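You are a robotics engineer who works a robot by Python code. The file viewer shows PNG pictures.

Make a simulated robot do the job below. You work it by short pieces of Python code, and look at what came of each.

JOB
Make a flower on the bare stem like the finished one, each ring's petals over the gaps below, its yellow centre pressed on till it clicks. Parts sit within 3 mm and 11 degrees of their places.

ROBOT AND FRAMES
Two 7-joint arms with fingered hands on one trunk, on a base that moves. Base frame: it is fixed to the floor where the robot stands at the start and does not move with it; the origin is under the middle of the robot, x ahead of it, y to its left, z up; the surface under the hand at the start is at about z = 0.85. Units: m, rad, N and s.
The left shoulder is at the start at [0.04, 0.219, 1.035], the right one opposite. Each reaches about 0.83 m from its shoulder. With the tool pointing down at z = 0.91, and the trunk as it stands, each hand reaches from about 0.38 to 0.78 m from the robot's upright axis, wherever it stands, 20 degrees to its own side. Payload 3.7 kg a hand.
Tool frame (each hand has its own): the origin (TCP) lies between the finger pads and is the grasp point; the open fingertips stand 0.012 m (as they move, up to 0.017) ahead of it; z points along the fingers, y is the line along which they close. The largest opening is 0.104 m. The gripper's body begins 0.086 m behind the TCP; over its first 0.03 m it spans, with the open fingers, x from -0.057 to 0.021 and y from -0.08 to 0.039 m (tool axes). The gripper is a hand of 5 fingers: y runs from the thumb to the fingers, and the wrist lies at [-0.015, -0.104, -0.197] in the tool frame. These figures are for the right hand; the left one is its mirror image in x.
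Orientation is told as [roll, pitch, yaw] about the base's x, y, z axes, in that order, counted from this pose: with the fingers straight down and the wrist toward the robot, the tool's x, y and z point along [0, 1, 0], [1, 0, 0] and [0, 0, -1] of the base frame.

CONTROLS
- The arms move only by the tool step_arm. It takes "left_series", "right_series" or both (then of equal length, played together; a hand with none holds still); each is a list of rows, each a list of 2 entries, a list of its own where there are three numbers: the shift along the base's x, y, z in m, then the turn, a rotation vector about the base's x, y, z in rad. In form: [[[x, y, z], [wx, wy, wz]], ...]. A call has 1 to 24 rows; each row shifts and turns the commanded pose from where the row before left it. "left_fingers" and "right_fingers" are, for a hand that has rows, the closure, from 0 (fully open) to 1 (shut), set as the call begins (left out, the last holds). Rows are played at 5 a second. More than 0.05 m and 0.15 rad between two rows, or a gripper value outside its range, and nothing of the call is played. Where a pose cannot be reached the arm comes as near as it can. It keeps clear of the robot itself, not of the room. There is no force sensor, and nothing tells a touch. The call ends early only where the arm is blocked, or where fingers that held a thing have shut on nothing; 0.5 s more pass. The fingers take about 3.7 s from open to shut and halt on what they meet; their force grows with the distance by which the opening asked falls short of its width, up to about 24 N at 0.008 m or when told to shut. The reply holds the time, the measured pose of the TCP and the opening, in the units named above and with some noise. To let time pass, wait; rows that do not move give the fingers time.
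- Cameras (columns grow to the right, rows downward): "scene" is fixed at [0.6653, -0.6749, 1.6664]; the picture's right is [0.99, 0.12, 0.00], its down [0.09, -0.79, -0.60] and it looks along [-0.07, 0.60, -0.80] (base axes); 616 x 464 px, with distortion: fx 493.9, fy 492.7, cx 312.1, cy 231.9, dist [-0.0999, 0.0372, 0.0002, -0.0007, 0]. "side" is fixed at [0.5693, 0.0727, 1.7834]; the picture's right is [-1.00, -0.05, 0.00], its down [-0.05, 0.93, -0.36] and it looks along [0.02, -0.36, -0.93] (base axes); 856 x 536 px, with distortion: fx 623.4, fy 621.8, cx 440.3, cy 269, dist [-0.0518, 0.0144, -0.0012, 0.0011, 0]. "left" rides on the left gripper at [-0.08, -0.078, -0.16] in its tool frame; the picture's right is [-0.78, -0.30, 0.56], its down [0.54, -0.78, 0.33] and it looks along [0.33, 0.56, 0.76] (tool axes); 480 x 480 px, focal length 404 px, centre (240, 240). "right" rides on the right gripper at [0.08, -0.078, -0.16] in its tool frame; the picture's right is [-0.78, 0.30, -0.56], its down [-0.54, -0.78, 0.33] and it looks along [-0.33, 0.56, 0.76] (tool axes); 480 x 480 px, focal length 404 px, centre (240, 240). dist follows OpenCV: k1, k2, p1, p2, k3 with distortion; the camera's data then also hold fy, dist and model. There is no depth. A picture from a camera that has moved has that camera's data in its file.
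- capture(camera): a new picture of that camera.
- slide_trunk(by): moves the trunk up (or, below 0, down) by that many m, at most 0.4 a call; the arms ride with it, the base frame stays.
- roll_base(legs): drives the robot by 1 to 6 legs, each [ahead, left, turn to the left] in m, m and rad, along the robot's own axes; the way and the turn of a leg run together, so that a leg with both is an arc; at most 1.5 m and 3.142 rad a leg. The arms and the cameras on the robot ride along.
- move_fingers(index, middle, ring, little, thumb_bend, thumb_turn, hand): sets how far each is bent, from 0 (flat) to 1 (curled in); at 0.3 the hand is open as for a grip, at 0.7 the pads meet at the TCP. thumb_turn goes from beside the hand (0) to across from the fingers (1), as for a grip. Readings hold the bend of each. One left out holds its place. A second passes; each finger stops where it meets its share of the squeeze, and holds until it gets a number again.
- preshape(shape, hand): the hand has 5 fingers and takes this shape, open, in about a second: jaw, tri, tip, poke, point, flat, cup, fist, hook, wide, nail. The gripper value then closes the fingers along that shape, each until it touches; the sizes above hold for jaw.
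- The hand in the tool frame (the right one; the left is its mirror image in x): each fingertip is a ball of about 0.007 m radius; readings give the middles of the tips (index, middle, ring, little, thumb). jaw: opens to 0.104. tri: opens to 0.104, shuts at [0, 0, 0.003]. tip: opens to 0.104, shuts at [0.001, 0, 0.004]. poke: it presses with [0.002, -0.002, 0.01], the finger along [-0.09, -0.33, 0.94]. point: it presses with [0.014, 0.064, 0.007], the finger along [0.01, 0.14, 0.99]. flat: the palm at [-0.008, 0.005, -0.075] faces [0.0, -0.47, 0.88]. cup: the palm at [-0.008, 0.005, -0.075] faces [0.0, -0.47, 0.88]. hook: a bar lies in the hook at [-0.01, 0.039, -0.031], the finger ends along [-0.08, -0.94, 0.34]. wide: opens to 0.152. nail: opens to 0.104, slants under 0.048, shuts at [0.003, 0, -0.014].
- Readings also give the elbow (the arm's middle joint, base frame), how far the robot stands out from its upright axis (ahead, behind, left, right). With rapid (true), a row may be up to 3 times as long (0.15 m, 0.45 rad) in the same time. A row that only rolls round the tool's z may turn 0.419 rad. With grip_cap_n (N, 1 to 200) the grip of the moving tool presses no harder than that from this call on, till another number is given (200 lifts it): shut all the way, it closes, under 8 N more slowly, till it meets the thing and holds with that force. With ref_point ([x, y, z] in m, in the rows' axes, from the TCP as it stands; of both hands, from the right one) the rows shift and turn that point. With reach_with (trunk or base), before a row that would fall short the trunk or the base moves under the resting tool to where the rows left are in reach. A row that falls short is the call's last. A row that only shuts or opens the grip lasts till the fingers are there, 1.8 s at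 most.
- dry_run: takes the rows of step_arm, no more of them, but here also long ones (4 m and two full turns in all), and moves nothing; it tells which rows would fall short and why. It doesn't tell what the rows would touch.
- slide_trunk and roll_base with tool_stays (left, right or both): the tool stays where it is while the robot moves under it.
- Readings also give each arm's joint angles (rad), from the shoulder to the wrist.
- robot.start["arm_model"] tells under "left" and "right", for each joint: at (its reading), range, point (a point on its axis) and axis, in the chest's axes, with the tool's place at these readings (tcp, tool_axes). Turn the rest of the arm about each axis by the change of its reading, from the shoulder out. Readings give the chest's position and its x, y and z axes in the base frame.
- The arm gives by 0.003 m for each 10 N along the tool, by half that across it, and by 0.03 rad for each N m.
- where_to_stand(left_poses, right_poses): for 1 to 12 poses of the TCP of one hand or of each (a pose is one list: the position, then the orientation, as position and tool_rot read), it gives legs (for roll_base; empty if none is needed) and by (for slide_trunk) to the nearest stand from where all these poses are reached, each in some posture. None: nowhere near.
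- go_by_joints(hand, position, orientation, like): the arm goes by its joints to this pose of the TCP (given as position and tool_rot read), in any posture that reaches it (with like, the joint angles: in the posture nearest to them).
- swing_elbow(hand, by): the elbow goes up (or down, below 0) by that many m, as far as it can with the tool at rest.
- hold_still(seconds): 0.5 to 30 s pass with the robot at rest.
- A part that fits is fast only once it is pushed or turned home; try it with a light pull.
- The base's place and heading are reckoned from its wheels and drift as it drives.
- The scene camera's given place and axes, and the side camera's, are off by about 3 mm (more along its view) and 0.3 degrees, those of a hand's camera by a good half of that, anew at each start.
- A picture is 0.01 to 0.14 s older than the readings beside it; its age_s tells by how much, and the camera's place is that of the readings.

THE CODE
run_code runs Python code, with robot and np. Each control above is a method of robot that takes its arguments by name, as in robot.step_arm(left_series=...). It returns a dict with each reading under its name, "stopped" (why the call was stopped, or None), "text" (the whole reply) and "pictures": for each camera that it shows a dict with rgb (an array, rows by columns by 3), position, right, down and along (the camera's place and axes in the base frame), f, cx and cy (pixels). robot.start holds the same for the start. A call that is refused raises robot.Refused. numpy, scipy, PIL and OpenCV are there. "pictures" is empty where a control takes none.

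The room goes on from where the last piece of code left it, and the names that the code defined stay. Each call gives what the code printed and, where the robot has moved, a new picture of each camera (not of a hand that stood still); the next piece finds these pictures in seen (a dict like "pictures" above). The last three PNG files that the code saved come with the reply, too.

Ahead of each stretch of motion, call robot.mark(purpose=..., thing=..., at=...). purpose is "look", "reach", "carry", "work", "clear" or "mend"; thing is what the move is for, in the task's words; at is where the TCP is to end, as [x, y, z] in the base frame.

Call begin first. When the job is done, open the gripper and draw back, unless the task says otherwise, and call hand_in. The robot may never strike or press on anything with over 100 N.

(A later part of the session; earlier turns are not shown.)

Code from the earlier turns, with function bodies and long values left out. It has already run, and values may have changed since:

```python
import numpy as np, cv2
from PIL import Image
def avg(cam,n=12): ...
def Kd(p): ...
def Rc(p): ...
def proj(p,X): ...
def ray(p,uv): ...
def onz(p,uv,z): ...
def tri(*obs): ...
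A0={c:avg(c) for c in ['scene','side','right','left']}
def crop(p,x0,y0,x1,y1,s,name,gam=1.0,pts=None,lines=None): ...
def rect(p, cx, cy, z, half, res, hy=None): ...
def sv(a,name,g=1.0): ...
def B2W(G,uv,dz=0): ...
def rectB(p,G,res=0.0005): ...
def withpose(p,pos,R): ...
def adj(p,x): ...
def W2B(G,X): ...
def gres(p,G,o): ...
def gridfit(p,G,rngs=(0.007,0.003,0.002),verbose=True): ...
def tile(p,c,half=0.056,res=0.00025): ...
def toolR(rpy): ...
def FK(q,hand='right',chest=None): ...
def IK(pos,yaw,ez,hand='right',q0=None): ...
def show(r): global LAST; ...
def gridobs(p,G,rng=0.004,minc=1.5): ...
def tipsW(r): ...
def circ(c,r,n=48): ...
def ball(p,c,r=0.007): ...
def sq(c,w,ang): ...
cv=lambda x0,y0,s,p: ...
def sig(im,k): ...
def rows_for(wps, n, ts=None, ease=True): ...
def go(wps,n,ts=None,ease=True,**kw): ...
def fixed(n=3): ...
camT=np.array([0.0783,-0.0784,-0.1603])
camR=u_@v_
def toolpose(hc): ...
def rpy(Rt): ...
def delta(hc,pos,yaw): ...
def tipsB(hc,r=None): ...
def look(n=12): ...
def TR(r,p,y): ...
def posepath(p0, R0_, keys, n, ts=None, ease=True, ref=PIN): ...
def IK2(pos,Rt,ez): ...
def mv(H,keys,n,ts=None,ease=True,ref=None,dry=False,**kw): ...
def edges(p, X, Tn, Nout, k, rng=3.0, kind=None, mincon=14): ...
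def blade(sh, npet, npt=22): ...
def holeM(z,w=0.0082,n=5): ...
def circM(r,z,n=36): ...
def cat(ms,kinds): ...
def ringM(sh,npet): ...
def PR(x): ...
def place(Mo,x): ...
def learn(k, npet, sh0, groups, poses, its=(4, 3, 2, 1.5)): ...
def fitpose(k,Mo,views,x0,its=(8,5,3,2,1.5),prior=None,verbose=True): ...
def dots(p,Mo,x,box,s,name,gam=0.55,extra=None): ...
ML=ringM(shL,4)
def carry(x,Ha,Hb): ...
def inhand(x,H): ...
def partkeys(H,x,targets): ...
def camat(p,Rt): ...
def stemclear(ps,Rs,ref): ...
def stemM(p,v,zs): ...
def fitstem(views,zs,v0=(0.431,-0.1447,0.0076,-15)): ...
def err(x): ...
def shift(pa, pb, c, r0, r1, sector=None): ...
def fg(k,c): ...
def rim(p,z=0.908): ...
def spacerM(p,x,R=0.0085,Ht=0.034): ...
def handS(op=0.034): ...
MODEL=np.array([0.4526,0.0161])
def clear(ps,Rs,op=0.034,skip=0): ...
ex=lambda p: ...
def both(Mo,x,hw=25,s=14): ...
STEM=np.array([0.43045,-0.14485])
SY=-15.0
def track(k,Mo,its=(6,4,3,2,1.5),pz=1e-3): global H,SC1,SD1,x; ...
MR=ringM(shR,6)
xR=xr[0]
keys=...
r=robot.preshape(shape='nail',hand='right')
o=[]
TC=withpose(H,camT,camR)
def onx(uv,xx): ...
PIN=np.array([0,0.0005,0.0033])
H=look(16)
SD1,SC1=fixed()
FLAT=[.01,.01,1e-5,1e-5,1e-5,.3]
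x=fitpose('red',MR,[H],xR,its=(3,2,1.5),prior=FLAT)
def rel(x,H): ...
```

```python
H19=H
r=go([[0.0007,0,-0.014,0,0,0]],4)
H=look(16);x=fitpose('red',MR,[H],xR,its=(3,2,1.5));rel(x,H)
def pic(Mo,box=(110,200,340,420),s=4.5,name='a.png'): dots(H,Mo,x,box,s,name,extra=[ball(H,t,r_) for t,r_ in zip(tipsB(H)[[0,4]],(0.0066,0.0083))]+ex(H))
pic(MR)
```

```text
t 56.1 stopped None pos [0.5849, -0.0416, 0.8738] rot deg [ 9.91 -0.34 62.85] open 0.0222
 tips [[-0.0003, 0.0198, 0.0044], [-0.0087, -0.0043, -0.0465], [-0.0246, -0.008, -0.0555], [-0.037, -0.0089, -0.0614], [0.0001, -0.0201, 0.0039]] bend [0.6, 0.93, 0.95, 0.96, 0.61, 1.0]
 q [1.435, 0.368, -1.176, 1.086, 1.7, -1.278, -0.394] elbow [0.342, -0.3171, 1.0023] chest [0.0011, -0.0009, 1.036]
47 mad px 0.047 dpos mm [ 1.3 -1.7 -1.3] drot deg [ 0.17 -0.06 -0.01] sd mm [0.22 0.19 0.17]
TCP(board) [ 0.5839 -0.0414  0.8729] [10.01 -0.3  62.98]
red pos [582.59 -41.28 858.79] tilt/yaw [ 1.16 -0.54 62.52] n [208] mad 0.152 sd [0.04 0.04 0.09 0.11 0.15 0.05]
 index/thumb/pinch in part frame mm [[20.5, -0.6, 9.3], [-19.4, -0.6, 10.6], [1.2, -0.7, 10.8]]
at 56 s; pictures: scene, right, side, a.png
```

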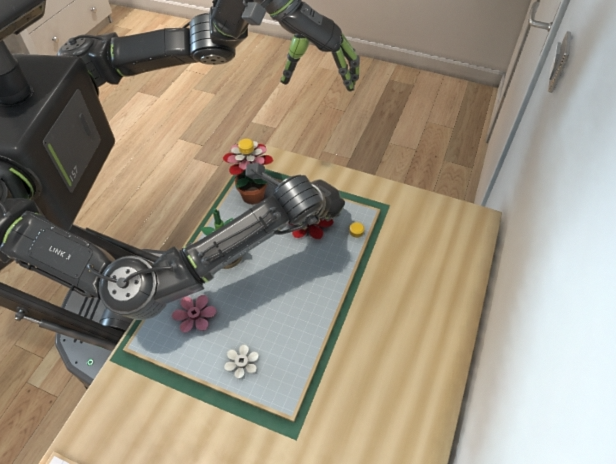

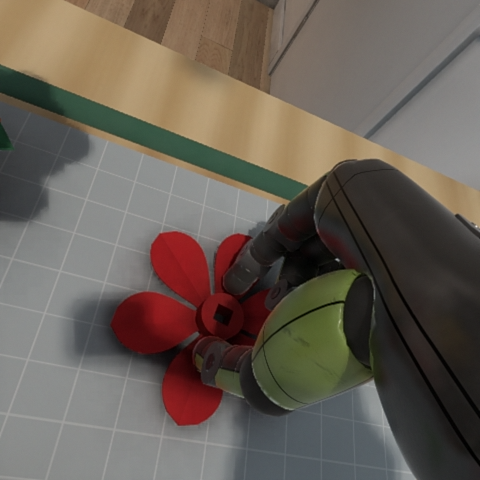

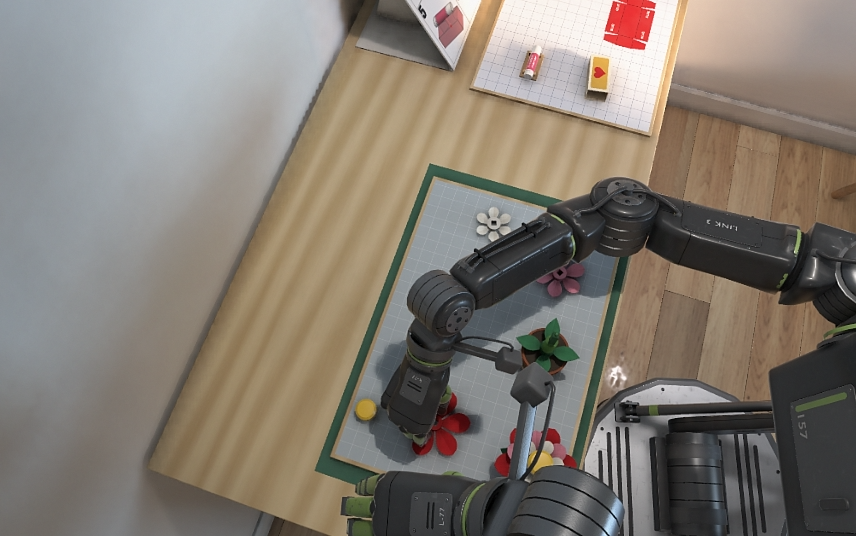

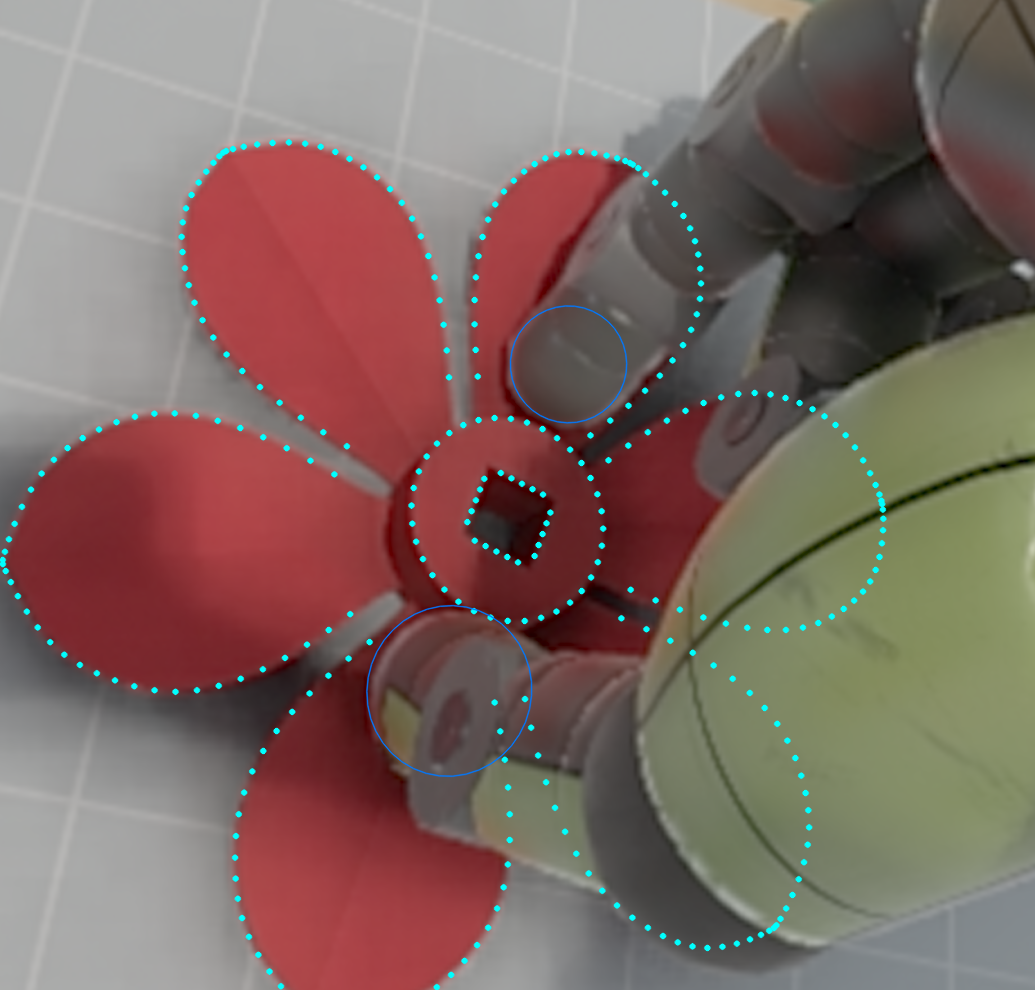

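```python
H20=H
r=robot.step_arm(right_series=[[[-0.0003,0,-0.001],[0,0,0]]],right_fingers=1.0,grip_cap_n=5);show(r)
H=look(16);x=fitpose('red',MR,[H],x,its=(5,3,2,1.5));rel(x,H);inhand(x,H)
pic(MR);crop(H,185,255,285,385,8,'b.png',0.45);
```

```text
t 56.8 stopped None pos [0.5854, -0.0412, 0.8735] rot deg [ 9.97 -0.11 62.91] open 0.0144
 tips [[-0.0009, 0.0162, 0.0058], [-0.0087, -0.0043, -0.0465], [-0.0246, -0.008, -0.0555], [-0.037, -0.0089, -0.0614], [0.0003, -0.0186, 0.0029]] bend [0.62, 0.93, 0.95, 0.96, 0.63, 1.0]
 q [1.436, 0.367, -1.178, 1.084, 1.7, -1.279, -0.394] elbow [0.3417, -0.315, 1.0027] chest [0.0013, -0.0007, 1.036]
48 mad px 0.045 dpos mm [-0.  -1.3 -1.4] drot deg [-0.04 -0.14 -0.14] sd mm [0.21 0.19 0.15]
TCP(board) [ 0.5843 -0.0411  0.8728] [ 9.890e+00 -1.000e-02  6.298e+01]
red pos [582.53 -41.33 858.61] tilt/yaw [ 0.47 -0.4  63.06] n [211] mad 0.163 sd [0.05 0.04 0.1  0.11 0.16 0.05]
 index/thumb/pinch in part frame mm [[17.3, -1.4, 8.1], [-17.5, -0.7, 11.5], [1.6, -1.0, 10.9]]
 in hand: pos [-0.96 -1.   14.22] axis [ 0.174 -0.01  -0.985] x [ 0.003  1.    -0.01 ]
at 57 s; pictures: scene, right, side, a.png, b.png
```

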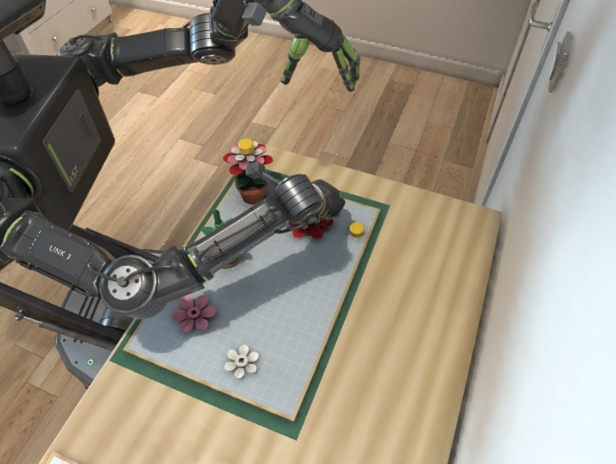

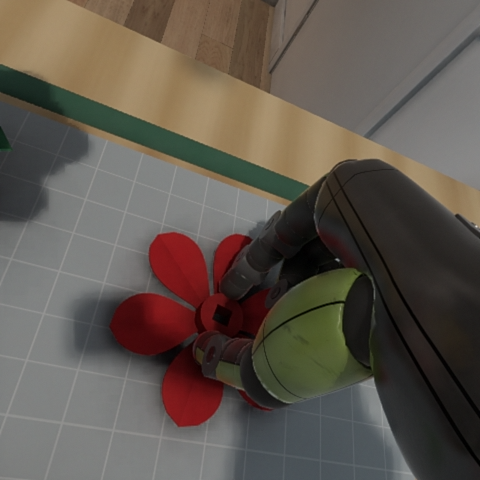

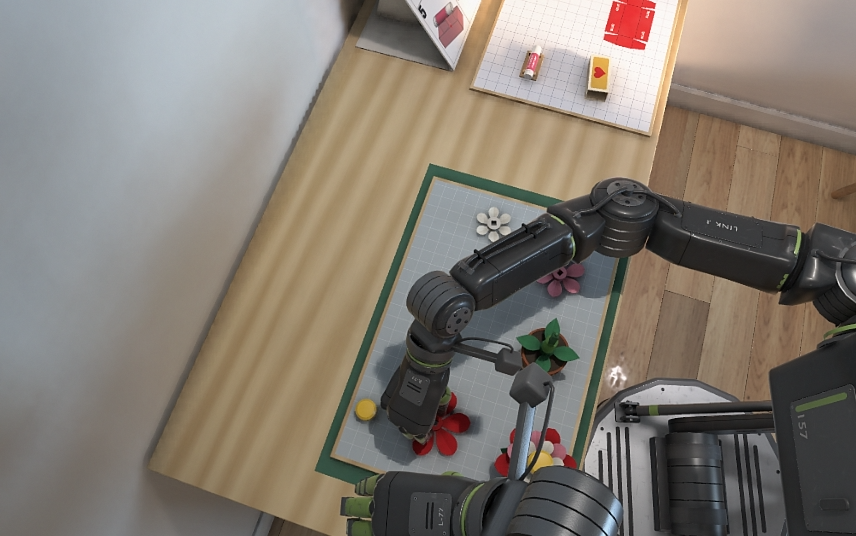

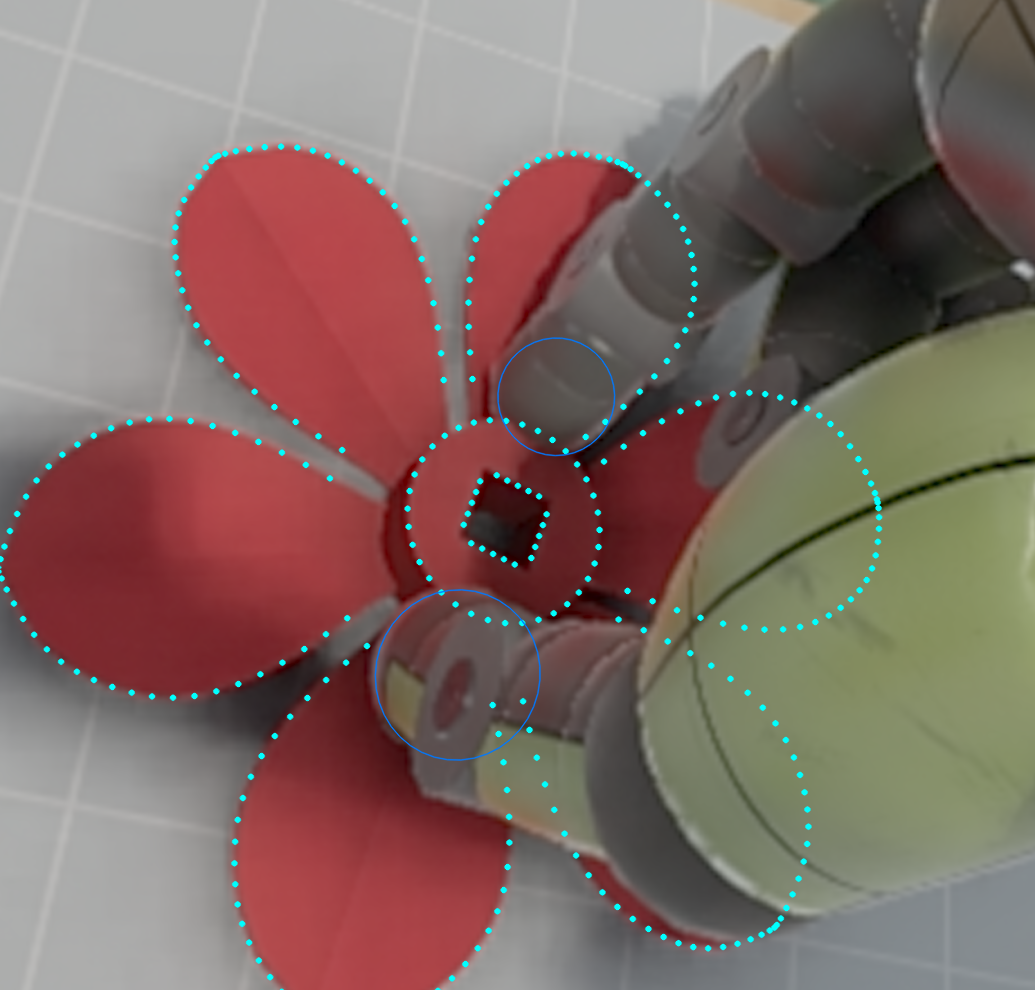

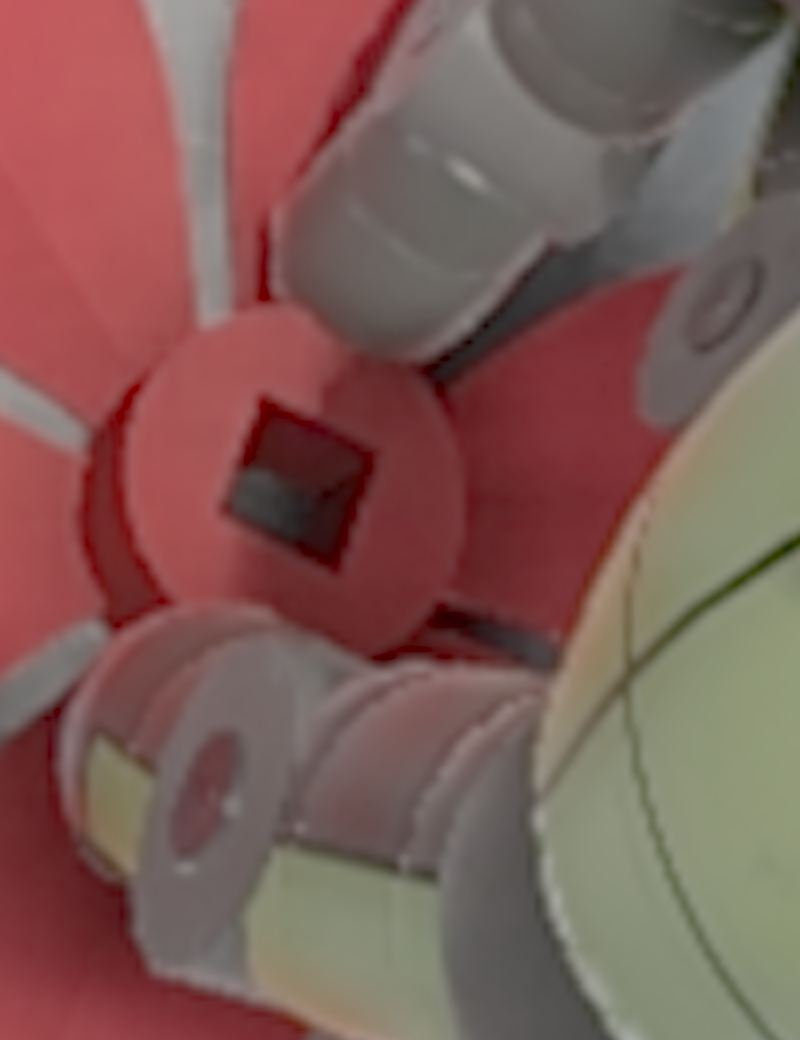

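```python
H21=H;x21=x.copy()
robot.mark(purpose='carry',thing='red petal ring',at=[0.432,-0.145,0.980])
r=robot.step_arm(right_series=[[[0,0,z],[0,0,0]] for z in (0,0,0,0.003,0.003,0.004,0.004)]);show(r)
Hp=H;H=look(16);SD1,SC1=fixed()
x=fitpose('red',MR,[H],carry(x,Hp,H),its=(10,8,5,3,2,1.5));x=fitpose('red',MR,[H,SD1,SC1],x,its=(2,1.5));rel(x,H);inhand(x,H)
pic(MR);crop(H,185,255,285,385,8,'b.png',0.45);
```

```text
t 58.5 stopped None pos [0.5872, -0.04, 0.8833] rot deg [10.03  0.17 62.91] open 0.0168
 tips [[0.0009, 0.0146, 0.0042], [-0.0066, -0.0035, -0.0551], [-0.0243, -0.0059, -0.062], [-0.0348, -0.007, -0.0672], [0.0002, -0.018, 0.0034]] bend [0.63, 0.98, 0.99, 1.0, 0.64, 1.0]
 q [1.454, 0.36, -1.171, 1.075, 1.702, -1.299, -0.386] elbow [0.3416, -0.3159, 1.0085] chest [0.0035, 0.0005, 1.036]
47 mad px 0.044 dpos mm [-0.7 -2.5 -0.8] drot deg [ 0.06 -0.13  0.06] sd mm [0.24 0.23 0.17]
TCP(board) [ 0.585  -0.0401  0.8824] [10.02  0.14 63.01]
red pos [583.38 -40.26 868.52] tilt/yaw [ 3.02 -0.91 64.49] n [207] mad 0.176 sd [0.05 0.04 0.1  0.11 0.17 0.04]
red pos [583.38 -40.22 868.45] tilt/yaw [ 3.17 -0.8  64.56] n [207, 144, 100] mad 0.134 sd [0.03 0.03 0.07 0.09 0.13 0.04]
 index/thumb/pinch in part frame mm [[15.9, -0.1, 9.1], [-16.6, 0.0, 11.7], [1.9, -0.7, 10.6]]
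 in hand: pos [-1.09 -0.76 14.  ] axis [ 0.161 -0.058 -0.985] x [ 0.036  0.998 -0.053]
at 59 s; pictures: scene, right, side, a.png, b.png
```

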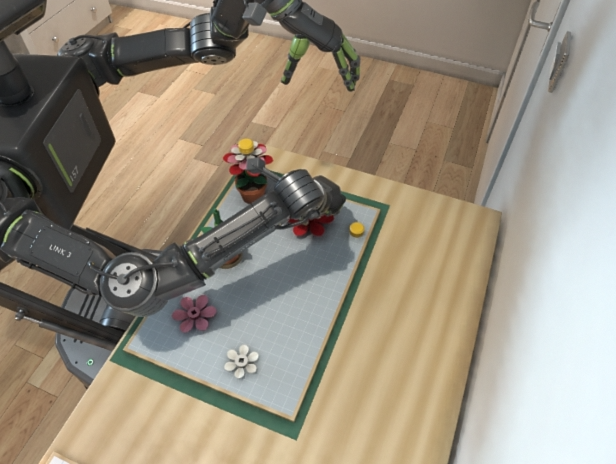

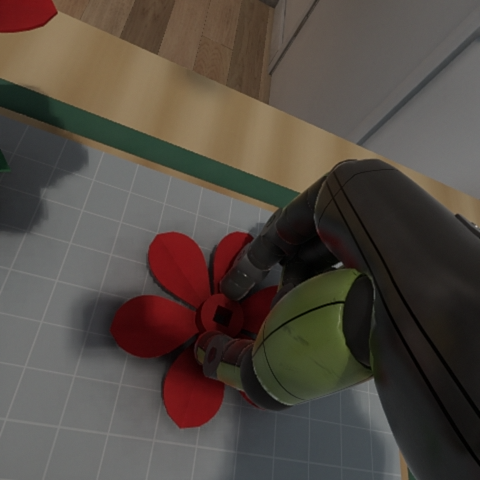

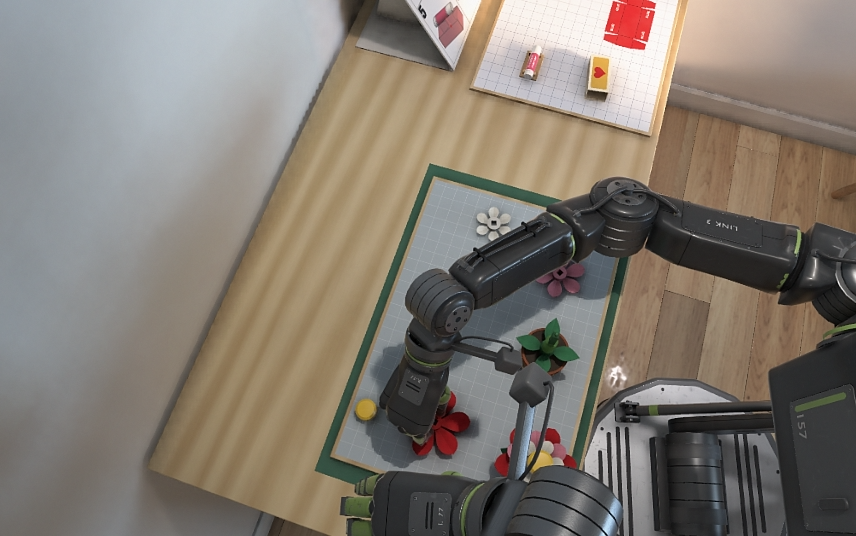

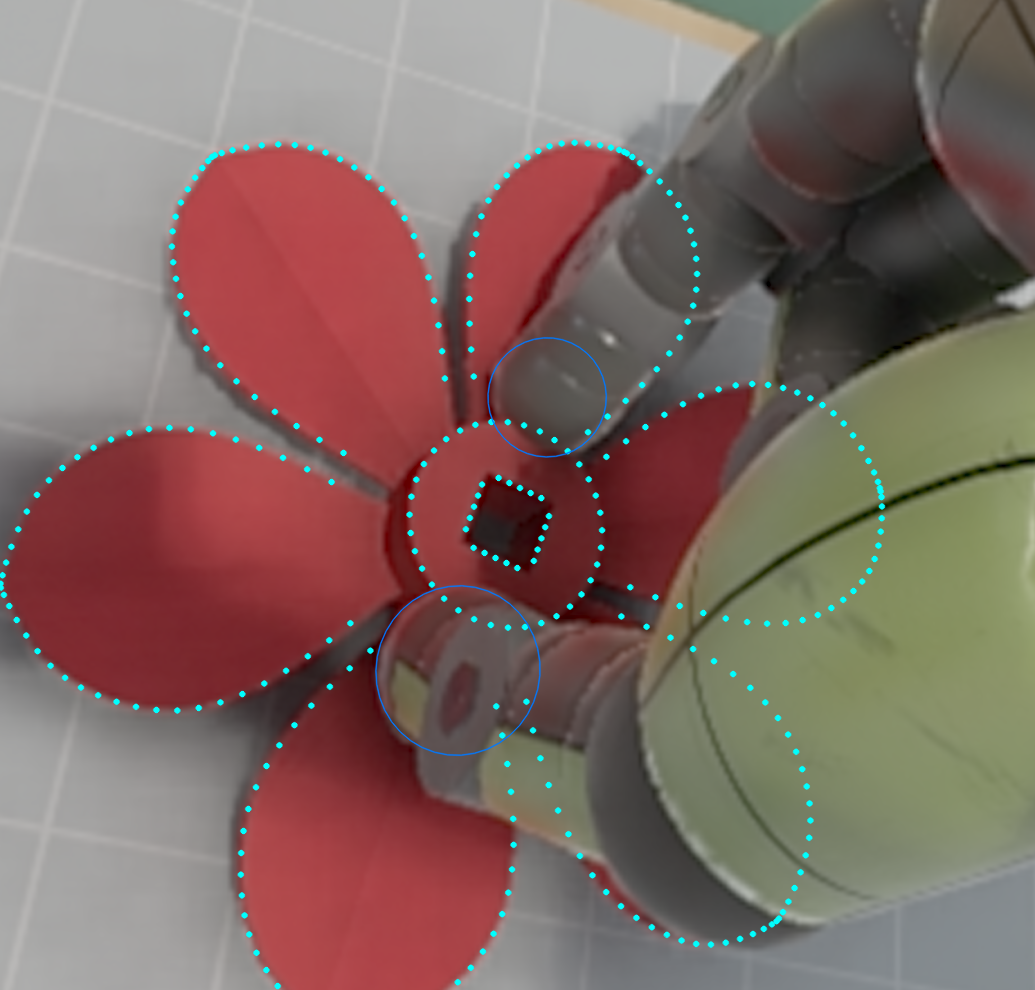

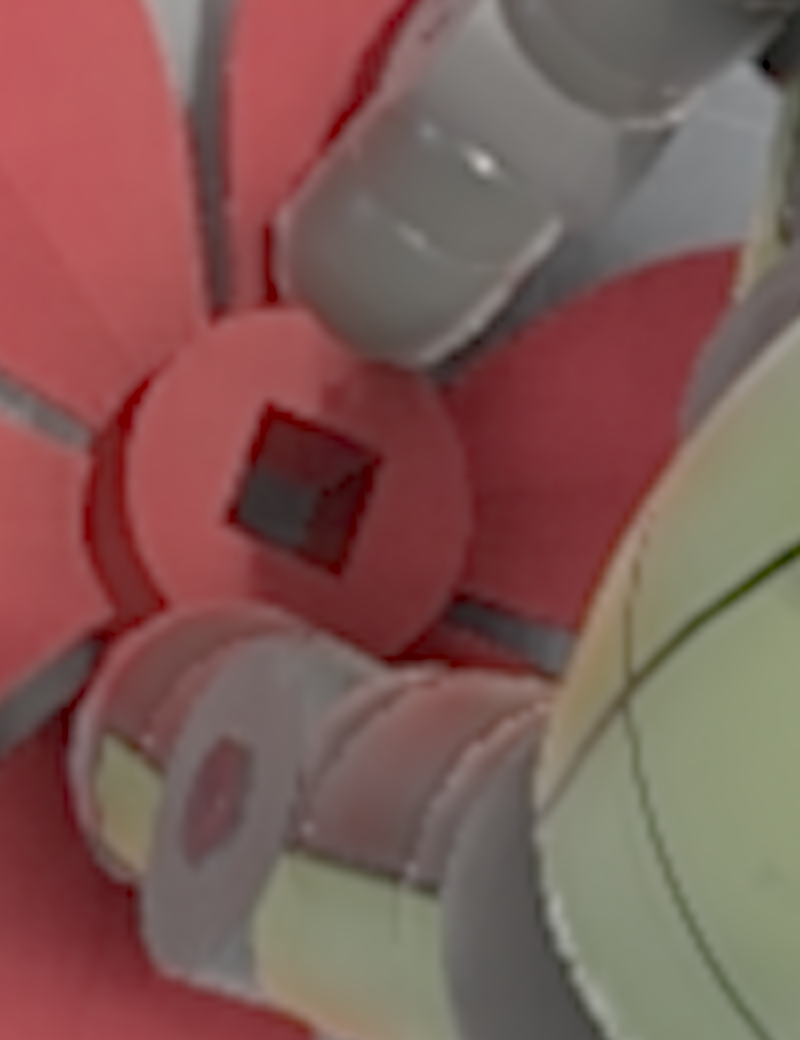

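```python
x1=fitpose('red',MR,[H],x,its=(2,1.5));inhand(x1,H)
show(robot.hold_still(seconds=1.5))
Hp=H;H=look(16);SD1,SC1=fixed()
x=fitpose('red',MR,[H],carry(x,Hp,H),its=(8,5,3,2,1.5));rel(x,H);inhand(x,H)
keys,ref=partkeys(H,x,[(0.578,-0.05,0.90,65),(0.54,-0.10,0.99,69),(0.48,-0.135,1.019,73),(STEM[0],STEM[1],1.012,SY+90)])
p,Rt=toolpose(H);rows,ps,Rs=posepath(p,Rt,keys,15,ref=ref);clear(ps,Rs,0.02);stemclear(ps,Rs,ref)
print([round(float(np.linalg.norm((p+R@ref)[:2]-MODEL)),3) for p,R in zip(ps,Rs)])
print(robot.dry_run(right_series=rows)['text'])
```

```text
red pos [583.38 -40.26 868.52] tilt/yaw [ 3.02 -0.91 64.49] n [207] mad 0.177 sd [0.05 0.04 0.1  0.11 0.17 0.04]
 in hand: pos [-1.09 -0.8  13.93] axis [ 0.164 -0.057 -0.985] x [ 0.035  0.998 -0.052]
t 60.0 stopped None pos [0.5871, -0.0402, 0.883] rot deg [10.03  0.17 62.91] open 0.0165
 tips [[-0.0001, 0.0153, 0.0039], [-0.0066, -0.0035, -0.0551], [-0.0243, -0.0059, -0.062], [-0.0348, -0.007, -0.0672], [-0.0008, -0.0172, 0.0037]] bend [0.63, 0.98, 0.99, 1.0, 0.63, 1.0]
 q [1.452, 0.36, -1.171, 1.077, 1.702, -1.299, -0.386] elbow [0.3416, -0.3159, 1.0085] chest [0.0035, 0.0005, 1.036]
48 mad px 0.037 dpos mm [-0.6 -2.5 -0.8] drot deg [ 0.04 -0.12  0.06] sd mm [0.23 0.22 0.16]
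TCP(board) [ 0.5849 -0.0403  0.8822] [10.    0.17 63.02]
red pos [583.57 -40.48 868.  ] tilt/yaw [ 2.22 -0.38 63.55] n [206] mad 0.16 sd [0.05 0.04 0.1  0.11 0.16 0.04]
 index/thumb/pinch in part frame mm [[16.4, -0.6, 9.7], [-16.1, -1.0, 11.1], [1.7, -0.4, 10.9]]
 in hand: pos [-1.36 -0.72 14.17] axis [ 0.162 -0.04  -0.986] x [ 0.016  0.999 -0.038]
max row 0.0266 0.024
   stem index step 15 gap 0.013
 part dist/z [(0.185, 0.868), (0.184, 0.873), (0.181, 0.883), (0.177, 0.896), (0.17, 0.913), (0.16, 0.934), (0.147, 0.956), (0.132, 0.976), (0.115, 0.992), (0.094, 1.006), (0.07, 1.016), (0.049, 1.019), (0.031, 1.018), (0.016, 1.016), (0.005, 1.014), (0.0, 1.012)]
[0.143, 0.143, 0.142, 0.142, 0.141, 0.141, 0.142, 0.144, 0.146, 0.148, 0.151, 0.154, 0.156, 0.159, 0.161, 0.162]
every row is in reach
right fingertips at the last pose, as now bent (base frame): [[0.435, -0.129, 1.024], [0.447, -0.149, 1.081], [0.464, -0.157, 1.085], [0.475, -0.161, 1.089], [0.426, -0.16, 1.026]]
at 60 s; pictures: scene, side
```

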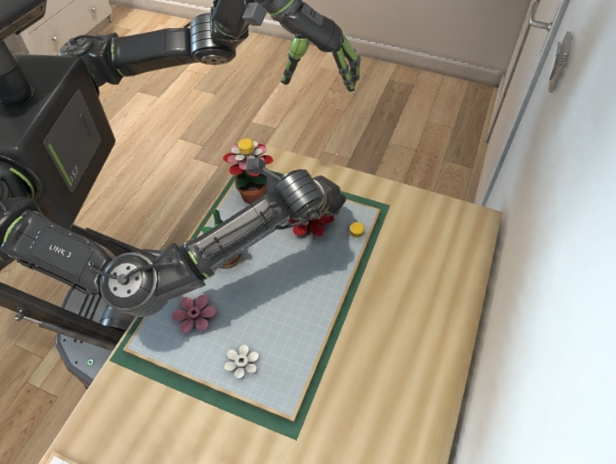

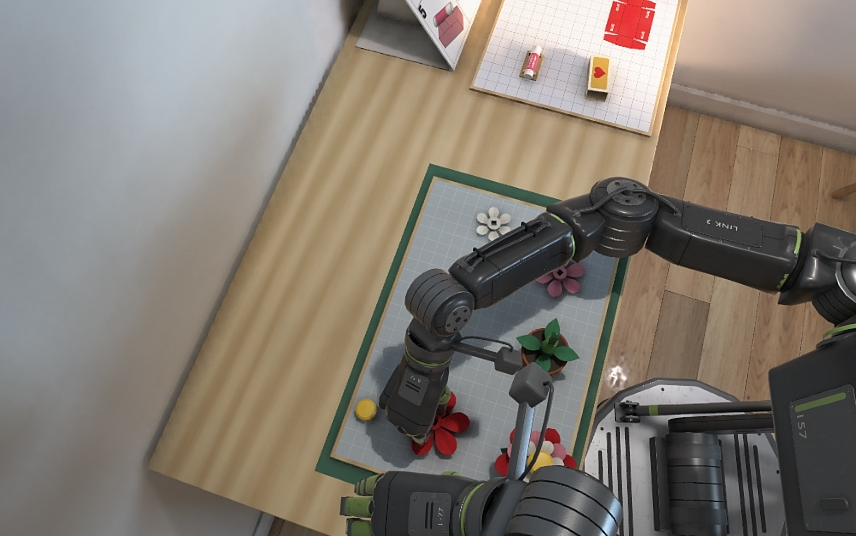

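```python
xl0=np.r_[0.43025,-0.14496,0.9195,0,0,np.radians(-15.5)]
xl=fitpose('leaves',ML,[SD1],xl0,its=(3,2,1.5),prior=FLAT)
STEM=np.array([0.43045,-0.14485])+(xl[:2]-xl0[:2]);print(STEM)
assert np.linalg.norm(xl[:2]-xl0[:2])<0.003
keys,ref=partkeys(H,x,[(0.578,-0.05,0.90,65),(0.54,-0.10,0.99,69),(0.48,-0.135,1.019,73),(STEM[0],STEM[1],1.012,SY+90)])
mv(H,keys,15,ref=ref)
track('red',MR,its=(8,5,3,2,1.5));rel(x,H)
pic(MR);both(MR,x,50,7)
```

```text
leaves pos [ 429.89 -145.22  919.5 ] tilt/yaw [ -0.     0.   -15.53] n [145] mad 0.101 sd [0.05 0.05 0.01 0.   0.   0.07]
[ 0.43008766 -0.14511218]
max row 0.0266 0.024
t 63.9 stopped None pos [0.4315, -0.146, 1.0285] rot deg [ 9.4   2.18 74.14] open 0.0165
 tips [[-0.0001, 0.0153, 0.0039], [-0.0066, -0.0035, -0.0551], [-0.0243, -0.0059, -0.062], [-0.0348, -0.007, -0.0672], [-0.0008, -0.0172, 0.0037]] bend [0.63, 0.98, 0.99, 1.0, 0.63, 1.0]
 q [1.613, 0.757, -0.988, 1.618, 1.991, -1.644, -0.225] elbow [0.2821, -0.4244, 1.0589] chest [0.0018, -0.0014, 1.0358]
91 mad px 0.028 dpos mm [-0.2 -0.5 -0.9] drot deg [ 0.03 -0.09  0.03] sd mm [0.26 0.28 0.21]
TCP(board) [ 0.4305 -0.1468  1.0276] [ 9.38  2.14 74.3 ]
red pos [ 429.2  -147.84 1013.62] tilt/yaw [ 7.000e-02 -2.400e-01  7.487e+01] n [213] mad 0.19 sd [0.04 0.03 0.09 0.09 0.16 0.04]
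red pos [ 429.34 -147.7  1013.22] tilt/yaw [ 3.000e-02 -3.000e-01  7.482e+01] n [213, 136, 160] mad 0.178 sd [0.02 0.03 0.05 0.08 0.11 0.04]
 in hand: pos [-1.47 -0.6  14.4 ] axis [ 0.168 -0.039 -0.985] x [ 0.015  0.999 -0.037]
 off stem mm [-0.75 -2.58] z 1013.2 tilt [ 0.03 -0.3 ] yaw err -0.18
 index/thumb/pinch in part frame mm [[16.3, -0.6, 9.9], [-16.2, -1.0, 11.3], [1.5, -0.4, 11.1]]
at 64 s; pictures: scene, right, side, a.png, b.png
```

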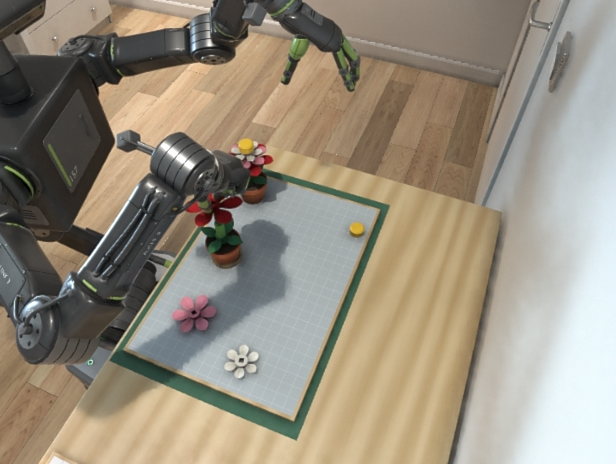

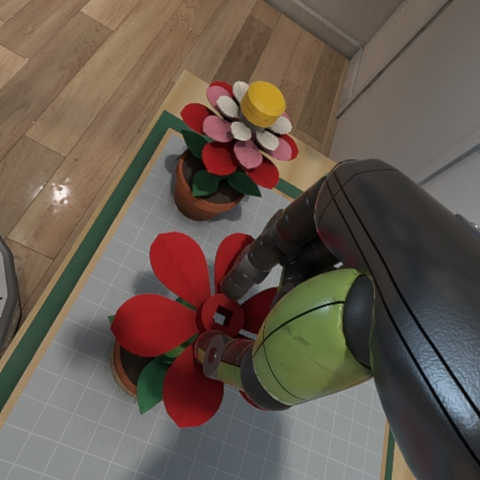

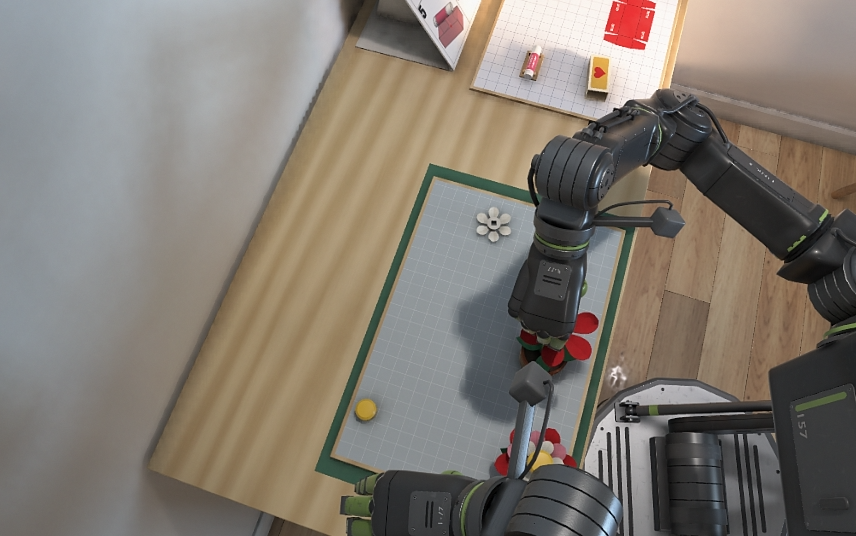

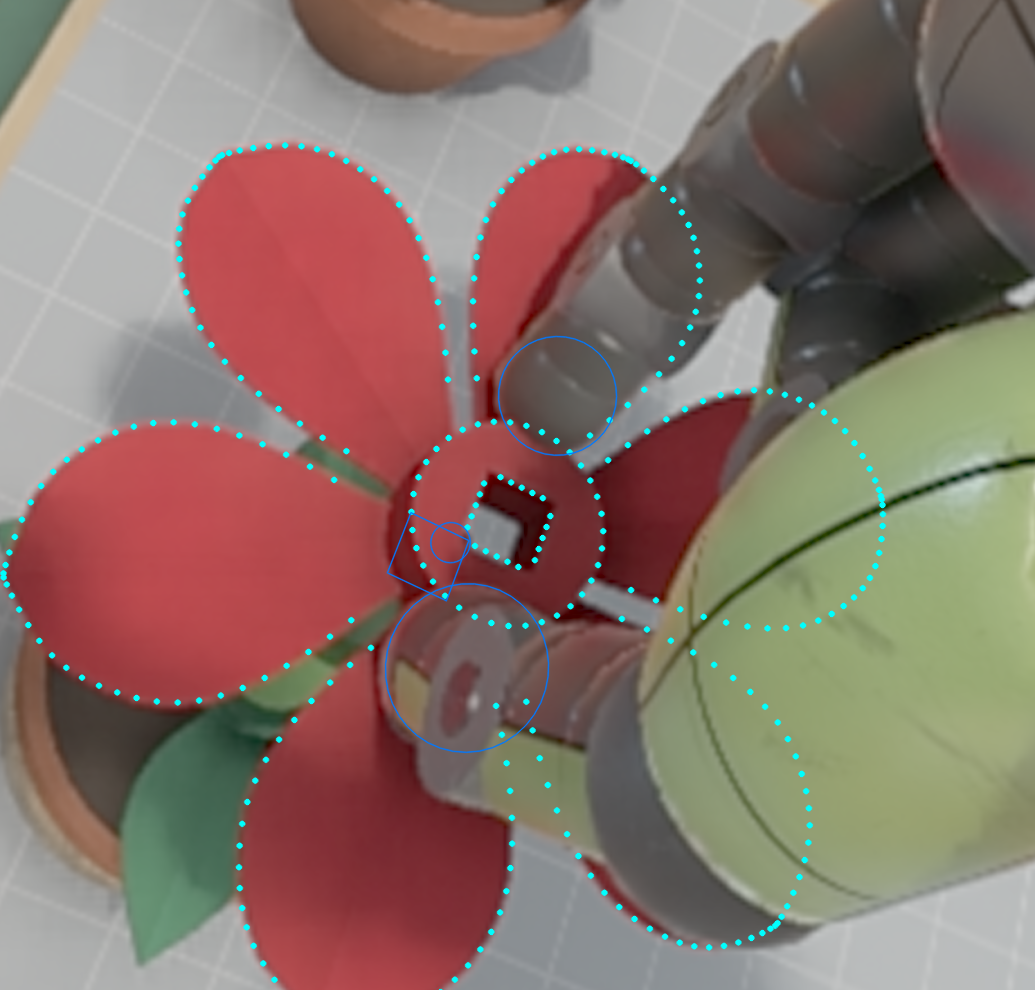

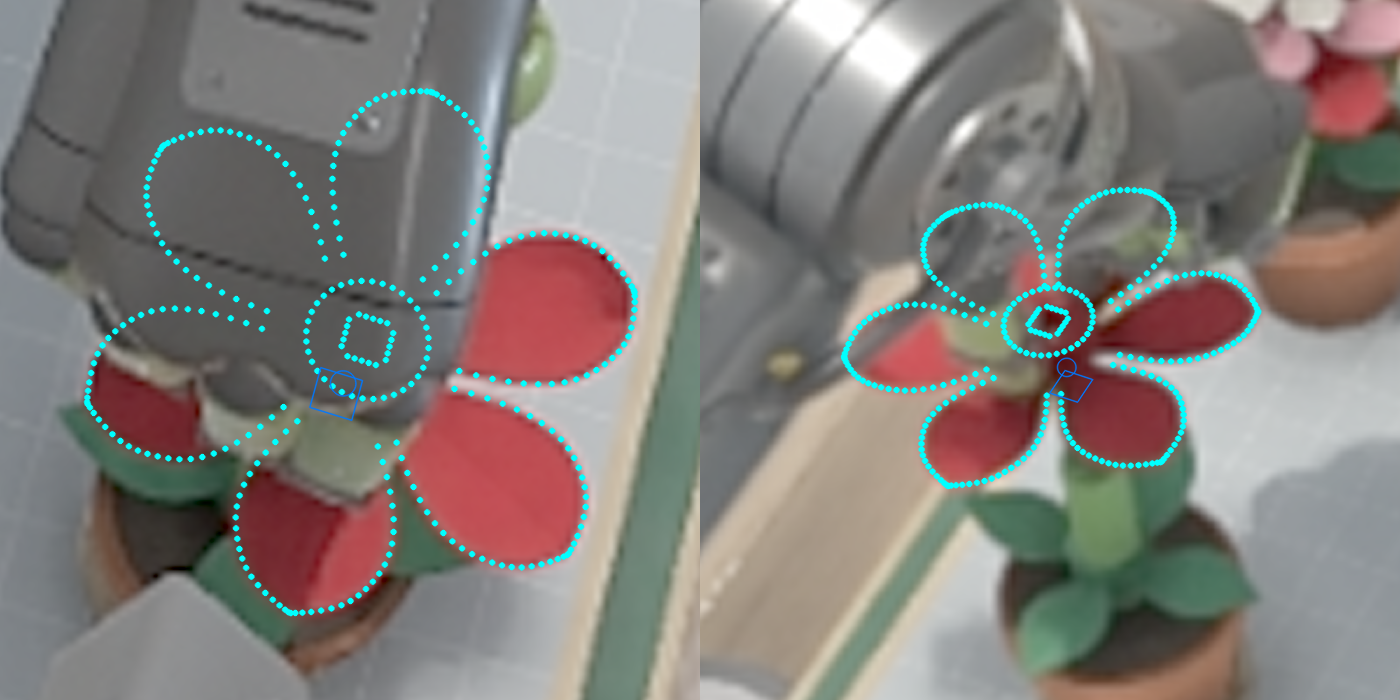

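```python
def to(z,n,yaw,zmid=None,g=0.6,ease=True):
    xa=x.copy();xa[3:5]*=g
    e=np.radians((np.degrees(x[5])-yaw+180)%360-180);xa[5]-=e*(1-max(g,0.7))
    T=([(STEM[0],STEM[1],zmid,yaw)] if zmid else [])+[(STEM[0],STEM[1],z,yaw)]
    keys,ref=partkeys(H,xa,T);mv(H,keys,n,ref=ref,ease=ease)
to(1.008,3,SY+90)
track('red',MR)
if np.linalg.norm(x[:2]-STEM)<0.0016:
    to(0.9995,3,SY+90,zmid=x[2]-0.002);track('red',MR)
pic(MR,(170,260,280,380),8)
```

```text
max row 0.0028 0.002
t 64.8 stopped None pos [0.4328, -0.1405, 1.0248] rot deg [ 9.4   2.18 74.14] open 0.0165
 tips [[-0.0001, 0.0153, 0.0039], [-0.0066, -0.0035, -0.0551], [-0.0243, -0.0059, -0.062], [-0.0348, -0.007, -0.0672], [-0.0008, -0.0172, 0.0037]] bend [0.63, 0.98, 0.99, 1.0, 0.63, 1.0]
 q [1.602, 0.75, -0.991, 1.625, 1.981, -1.63, -0.222] elbow [0.2816, -0.4234, 1.0553] chest [0.0019, -0.0013, 1.0358]
89 mad px 0.026 dpos mm [ 0.4 -1.2 -1.4] drot deg [-0.07 -0.14 -0.01] sd mm [0.25 0.27 0.21]
TCP(board) [ 0.4321 -0.142   1.0214] [ 9.37  2.15 74.3 ]
red pos [ 430.81 -142.96 1007.32] tilt/yaw [ 0.16 -0.14 74.88] n [212] mad 0.19 sd [0.04 0.04 0.09 0.11 0.17 0.05]
red pos [ 430.97 -142.82 1006.97] tilt/yaw [ 0.09 -0.49 74.77] n [213, 133, 162] mad 0.202 sd [0.02 0.03 0.06 0.08 0.12 0.04]
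 in hand: pos [-1.5  -0.57 14.42] axis [ 0.17  -0.041 -0.985] x [ 0.015  0.999 -0.039]
 off stem mm [0.88 2.3 ] z 1007.0 tilt [ 0.09 -0.49] yaw err -0.23
at 65 s; pictures: scene, right, side, a.png
```

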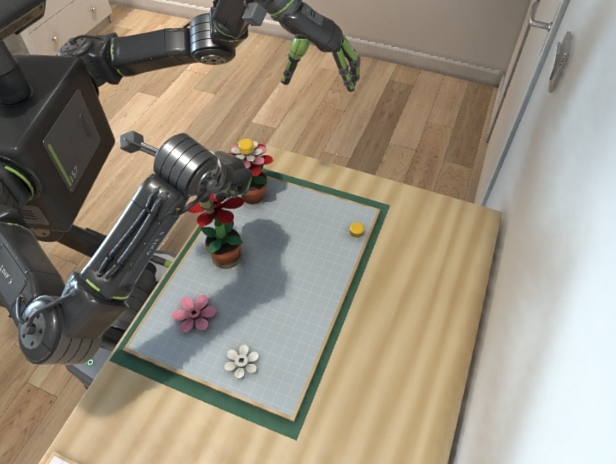

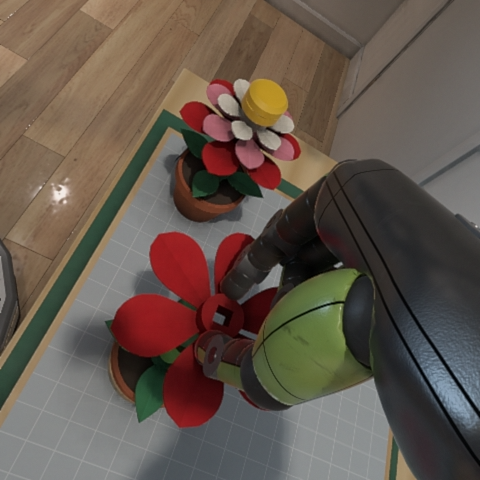

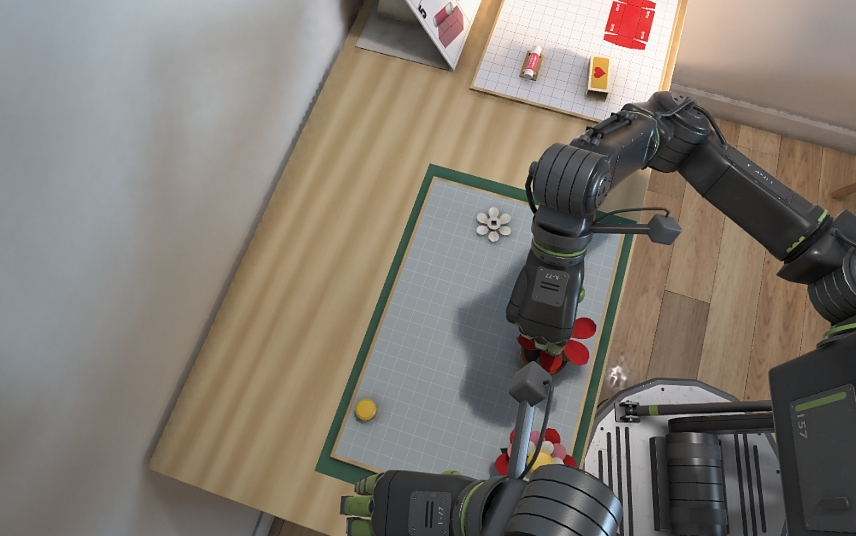

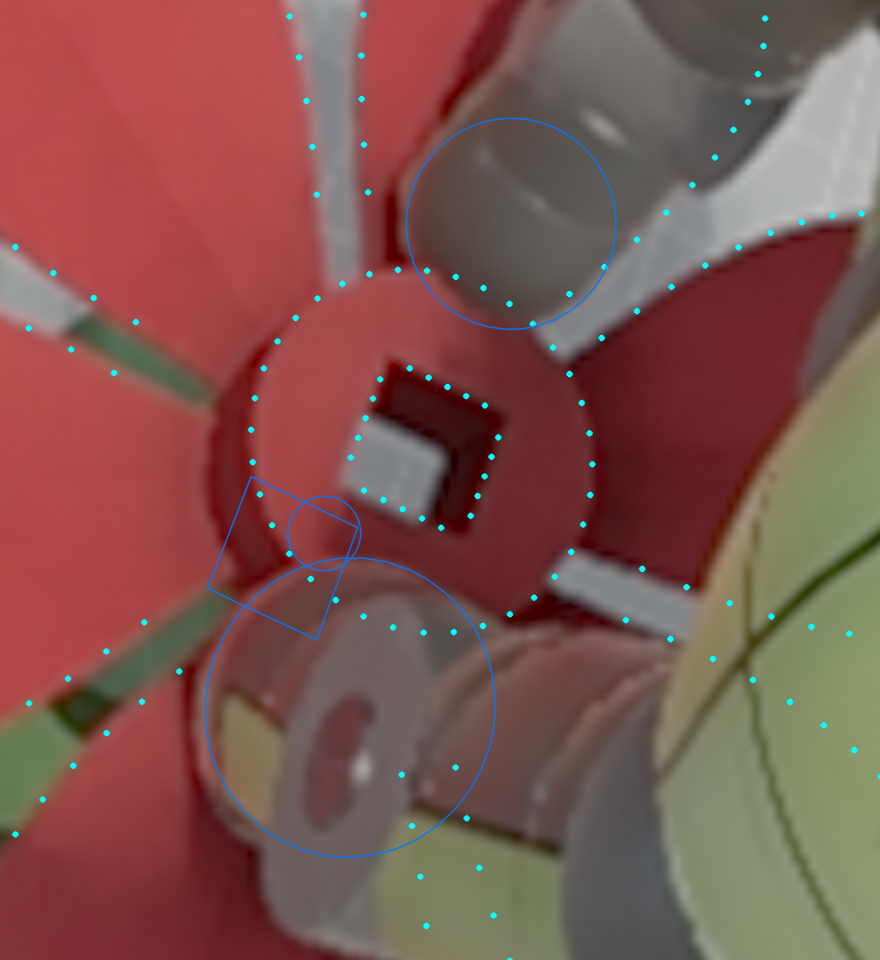

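```python
r=go([[-0.0006,-0.0016,-0.0008,0,0,0],[-0.0006,-0.0016,-0.0068,0,0,0]],3,ts=[0.34,1],ease=False)
track('red',MR)
pic(MR,(170,260,280,380),8)
```

```text
t 65.9 stopped None pos [0.4302, -0.144, 1.0154] rot deg [ 9.34  2.01 74.26] open 0.0165
 tips [[-0.0001, 0.0153, 0.0039], [-0.0066, -0.0035, -0.0551], [-0.0243, -0.0059, -0.062], [-0.0348, -0.007, -0.0672], [-0.0008, -0.0172, 0.0037]] bend [0.63, 0.98, 0.99, 1.0, 0.63, 1.0]
 q [1.583, 0.768, -0.99, 1.646, 1.977, -1.62, -0.227] elbow [0.2799, -0.4278, 1.0479] chest [0.0018, -0.0014, 1.0358]
91 mad px 0.036 dpos mm [ 0.5 -1.9 -0.5] drot deg [ 0.08 -0.18  0.08] sd mm [0.24 0.26 0.21]
TCP(board) [ 0.4297 -0.1448  1.0145] [ 9.31  2.1  74.32]
red pos [ 428.45 -145.74 1000.45] tilt/yaw [ 0.09 -0.28 74.88] n [213] mad 0.171 sd [0.04 0.04 0.09 0.1  0.16 0.05]
red pos [ 428.57 -145.6  1000.12] tilt/yaw [ 7.000e-02 -5.600e-01  7.481e+01] n [213, 130, 158] mad 0.194 sd [0.02 0.03 0.06 0.08 0.12 0.04]
 in hand: pos [-1.46 -0.58 14.36] axis [ 0.171 -0.041 -0.985] x [ 0.015  0.999 -0.039]
 off stem mm [-1.52 -0.48] z 1000.1 tilt [ 0.07 -0.56] yaw err -0.19
at 66 s; pictures: scene, right, side, a.png
```

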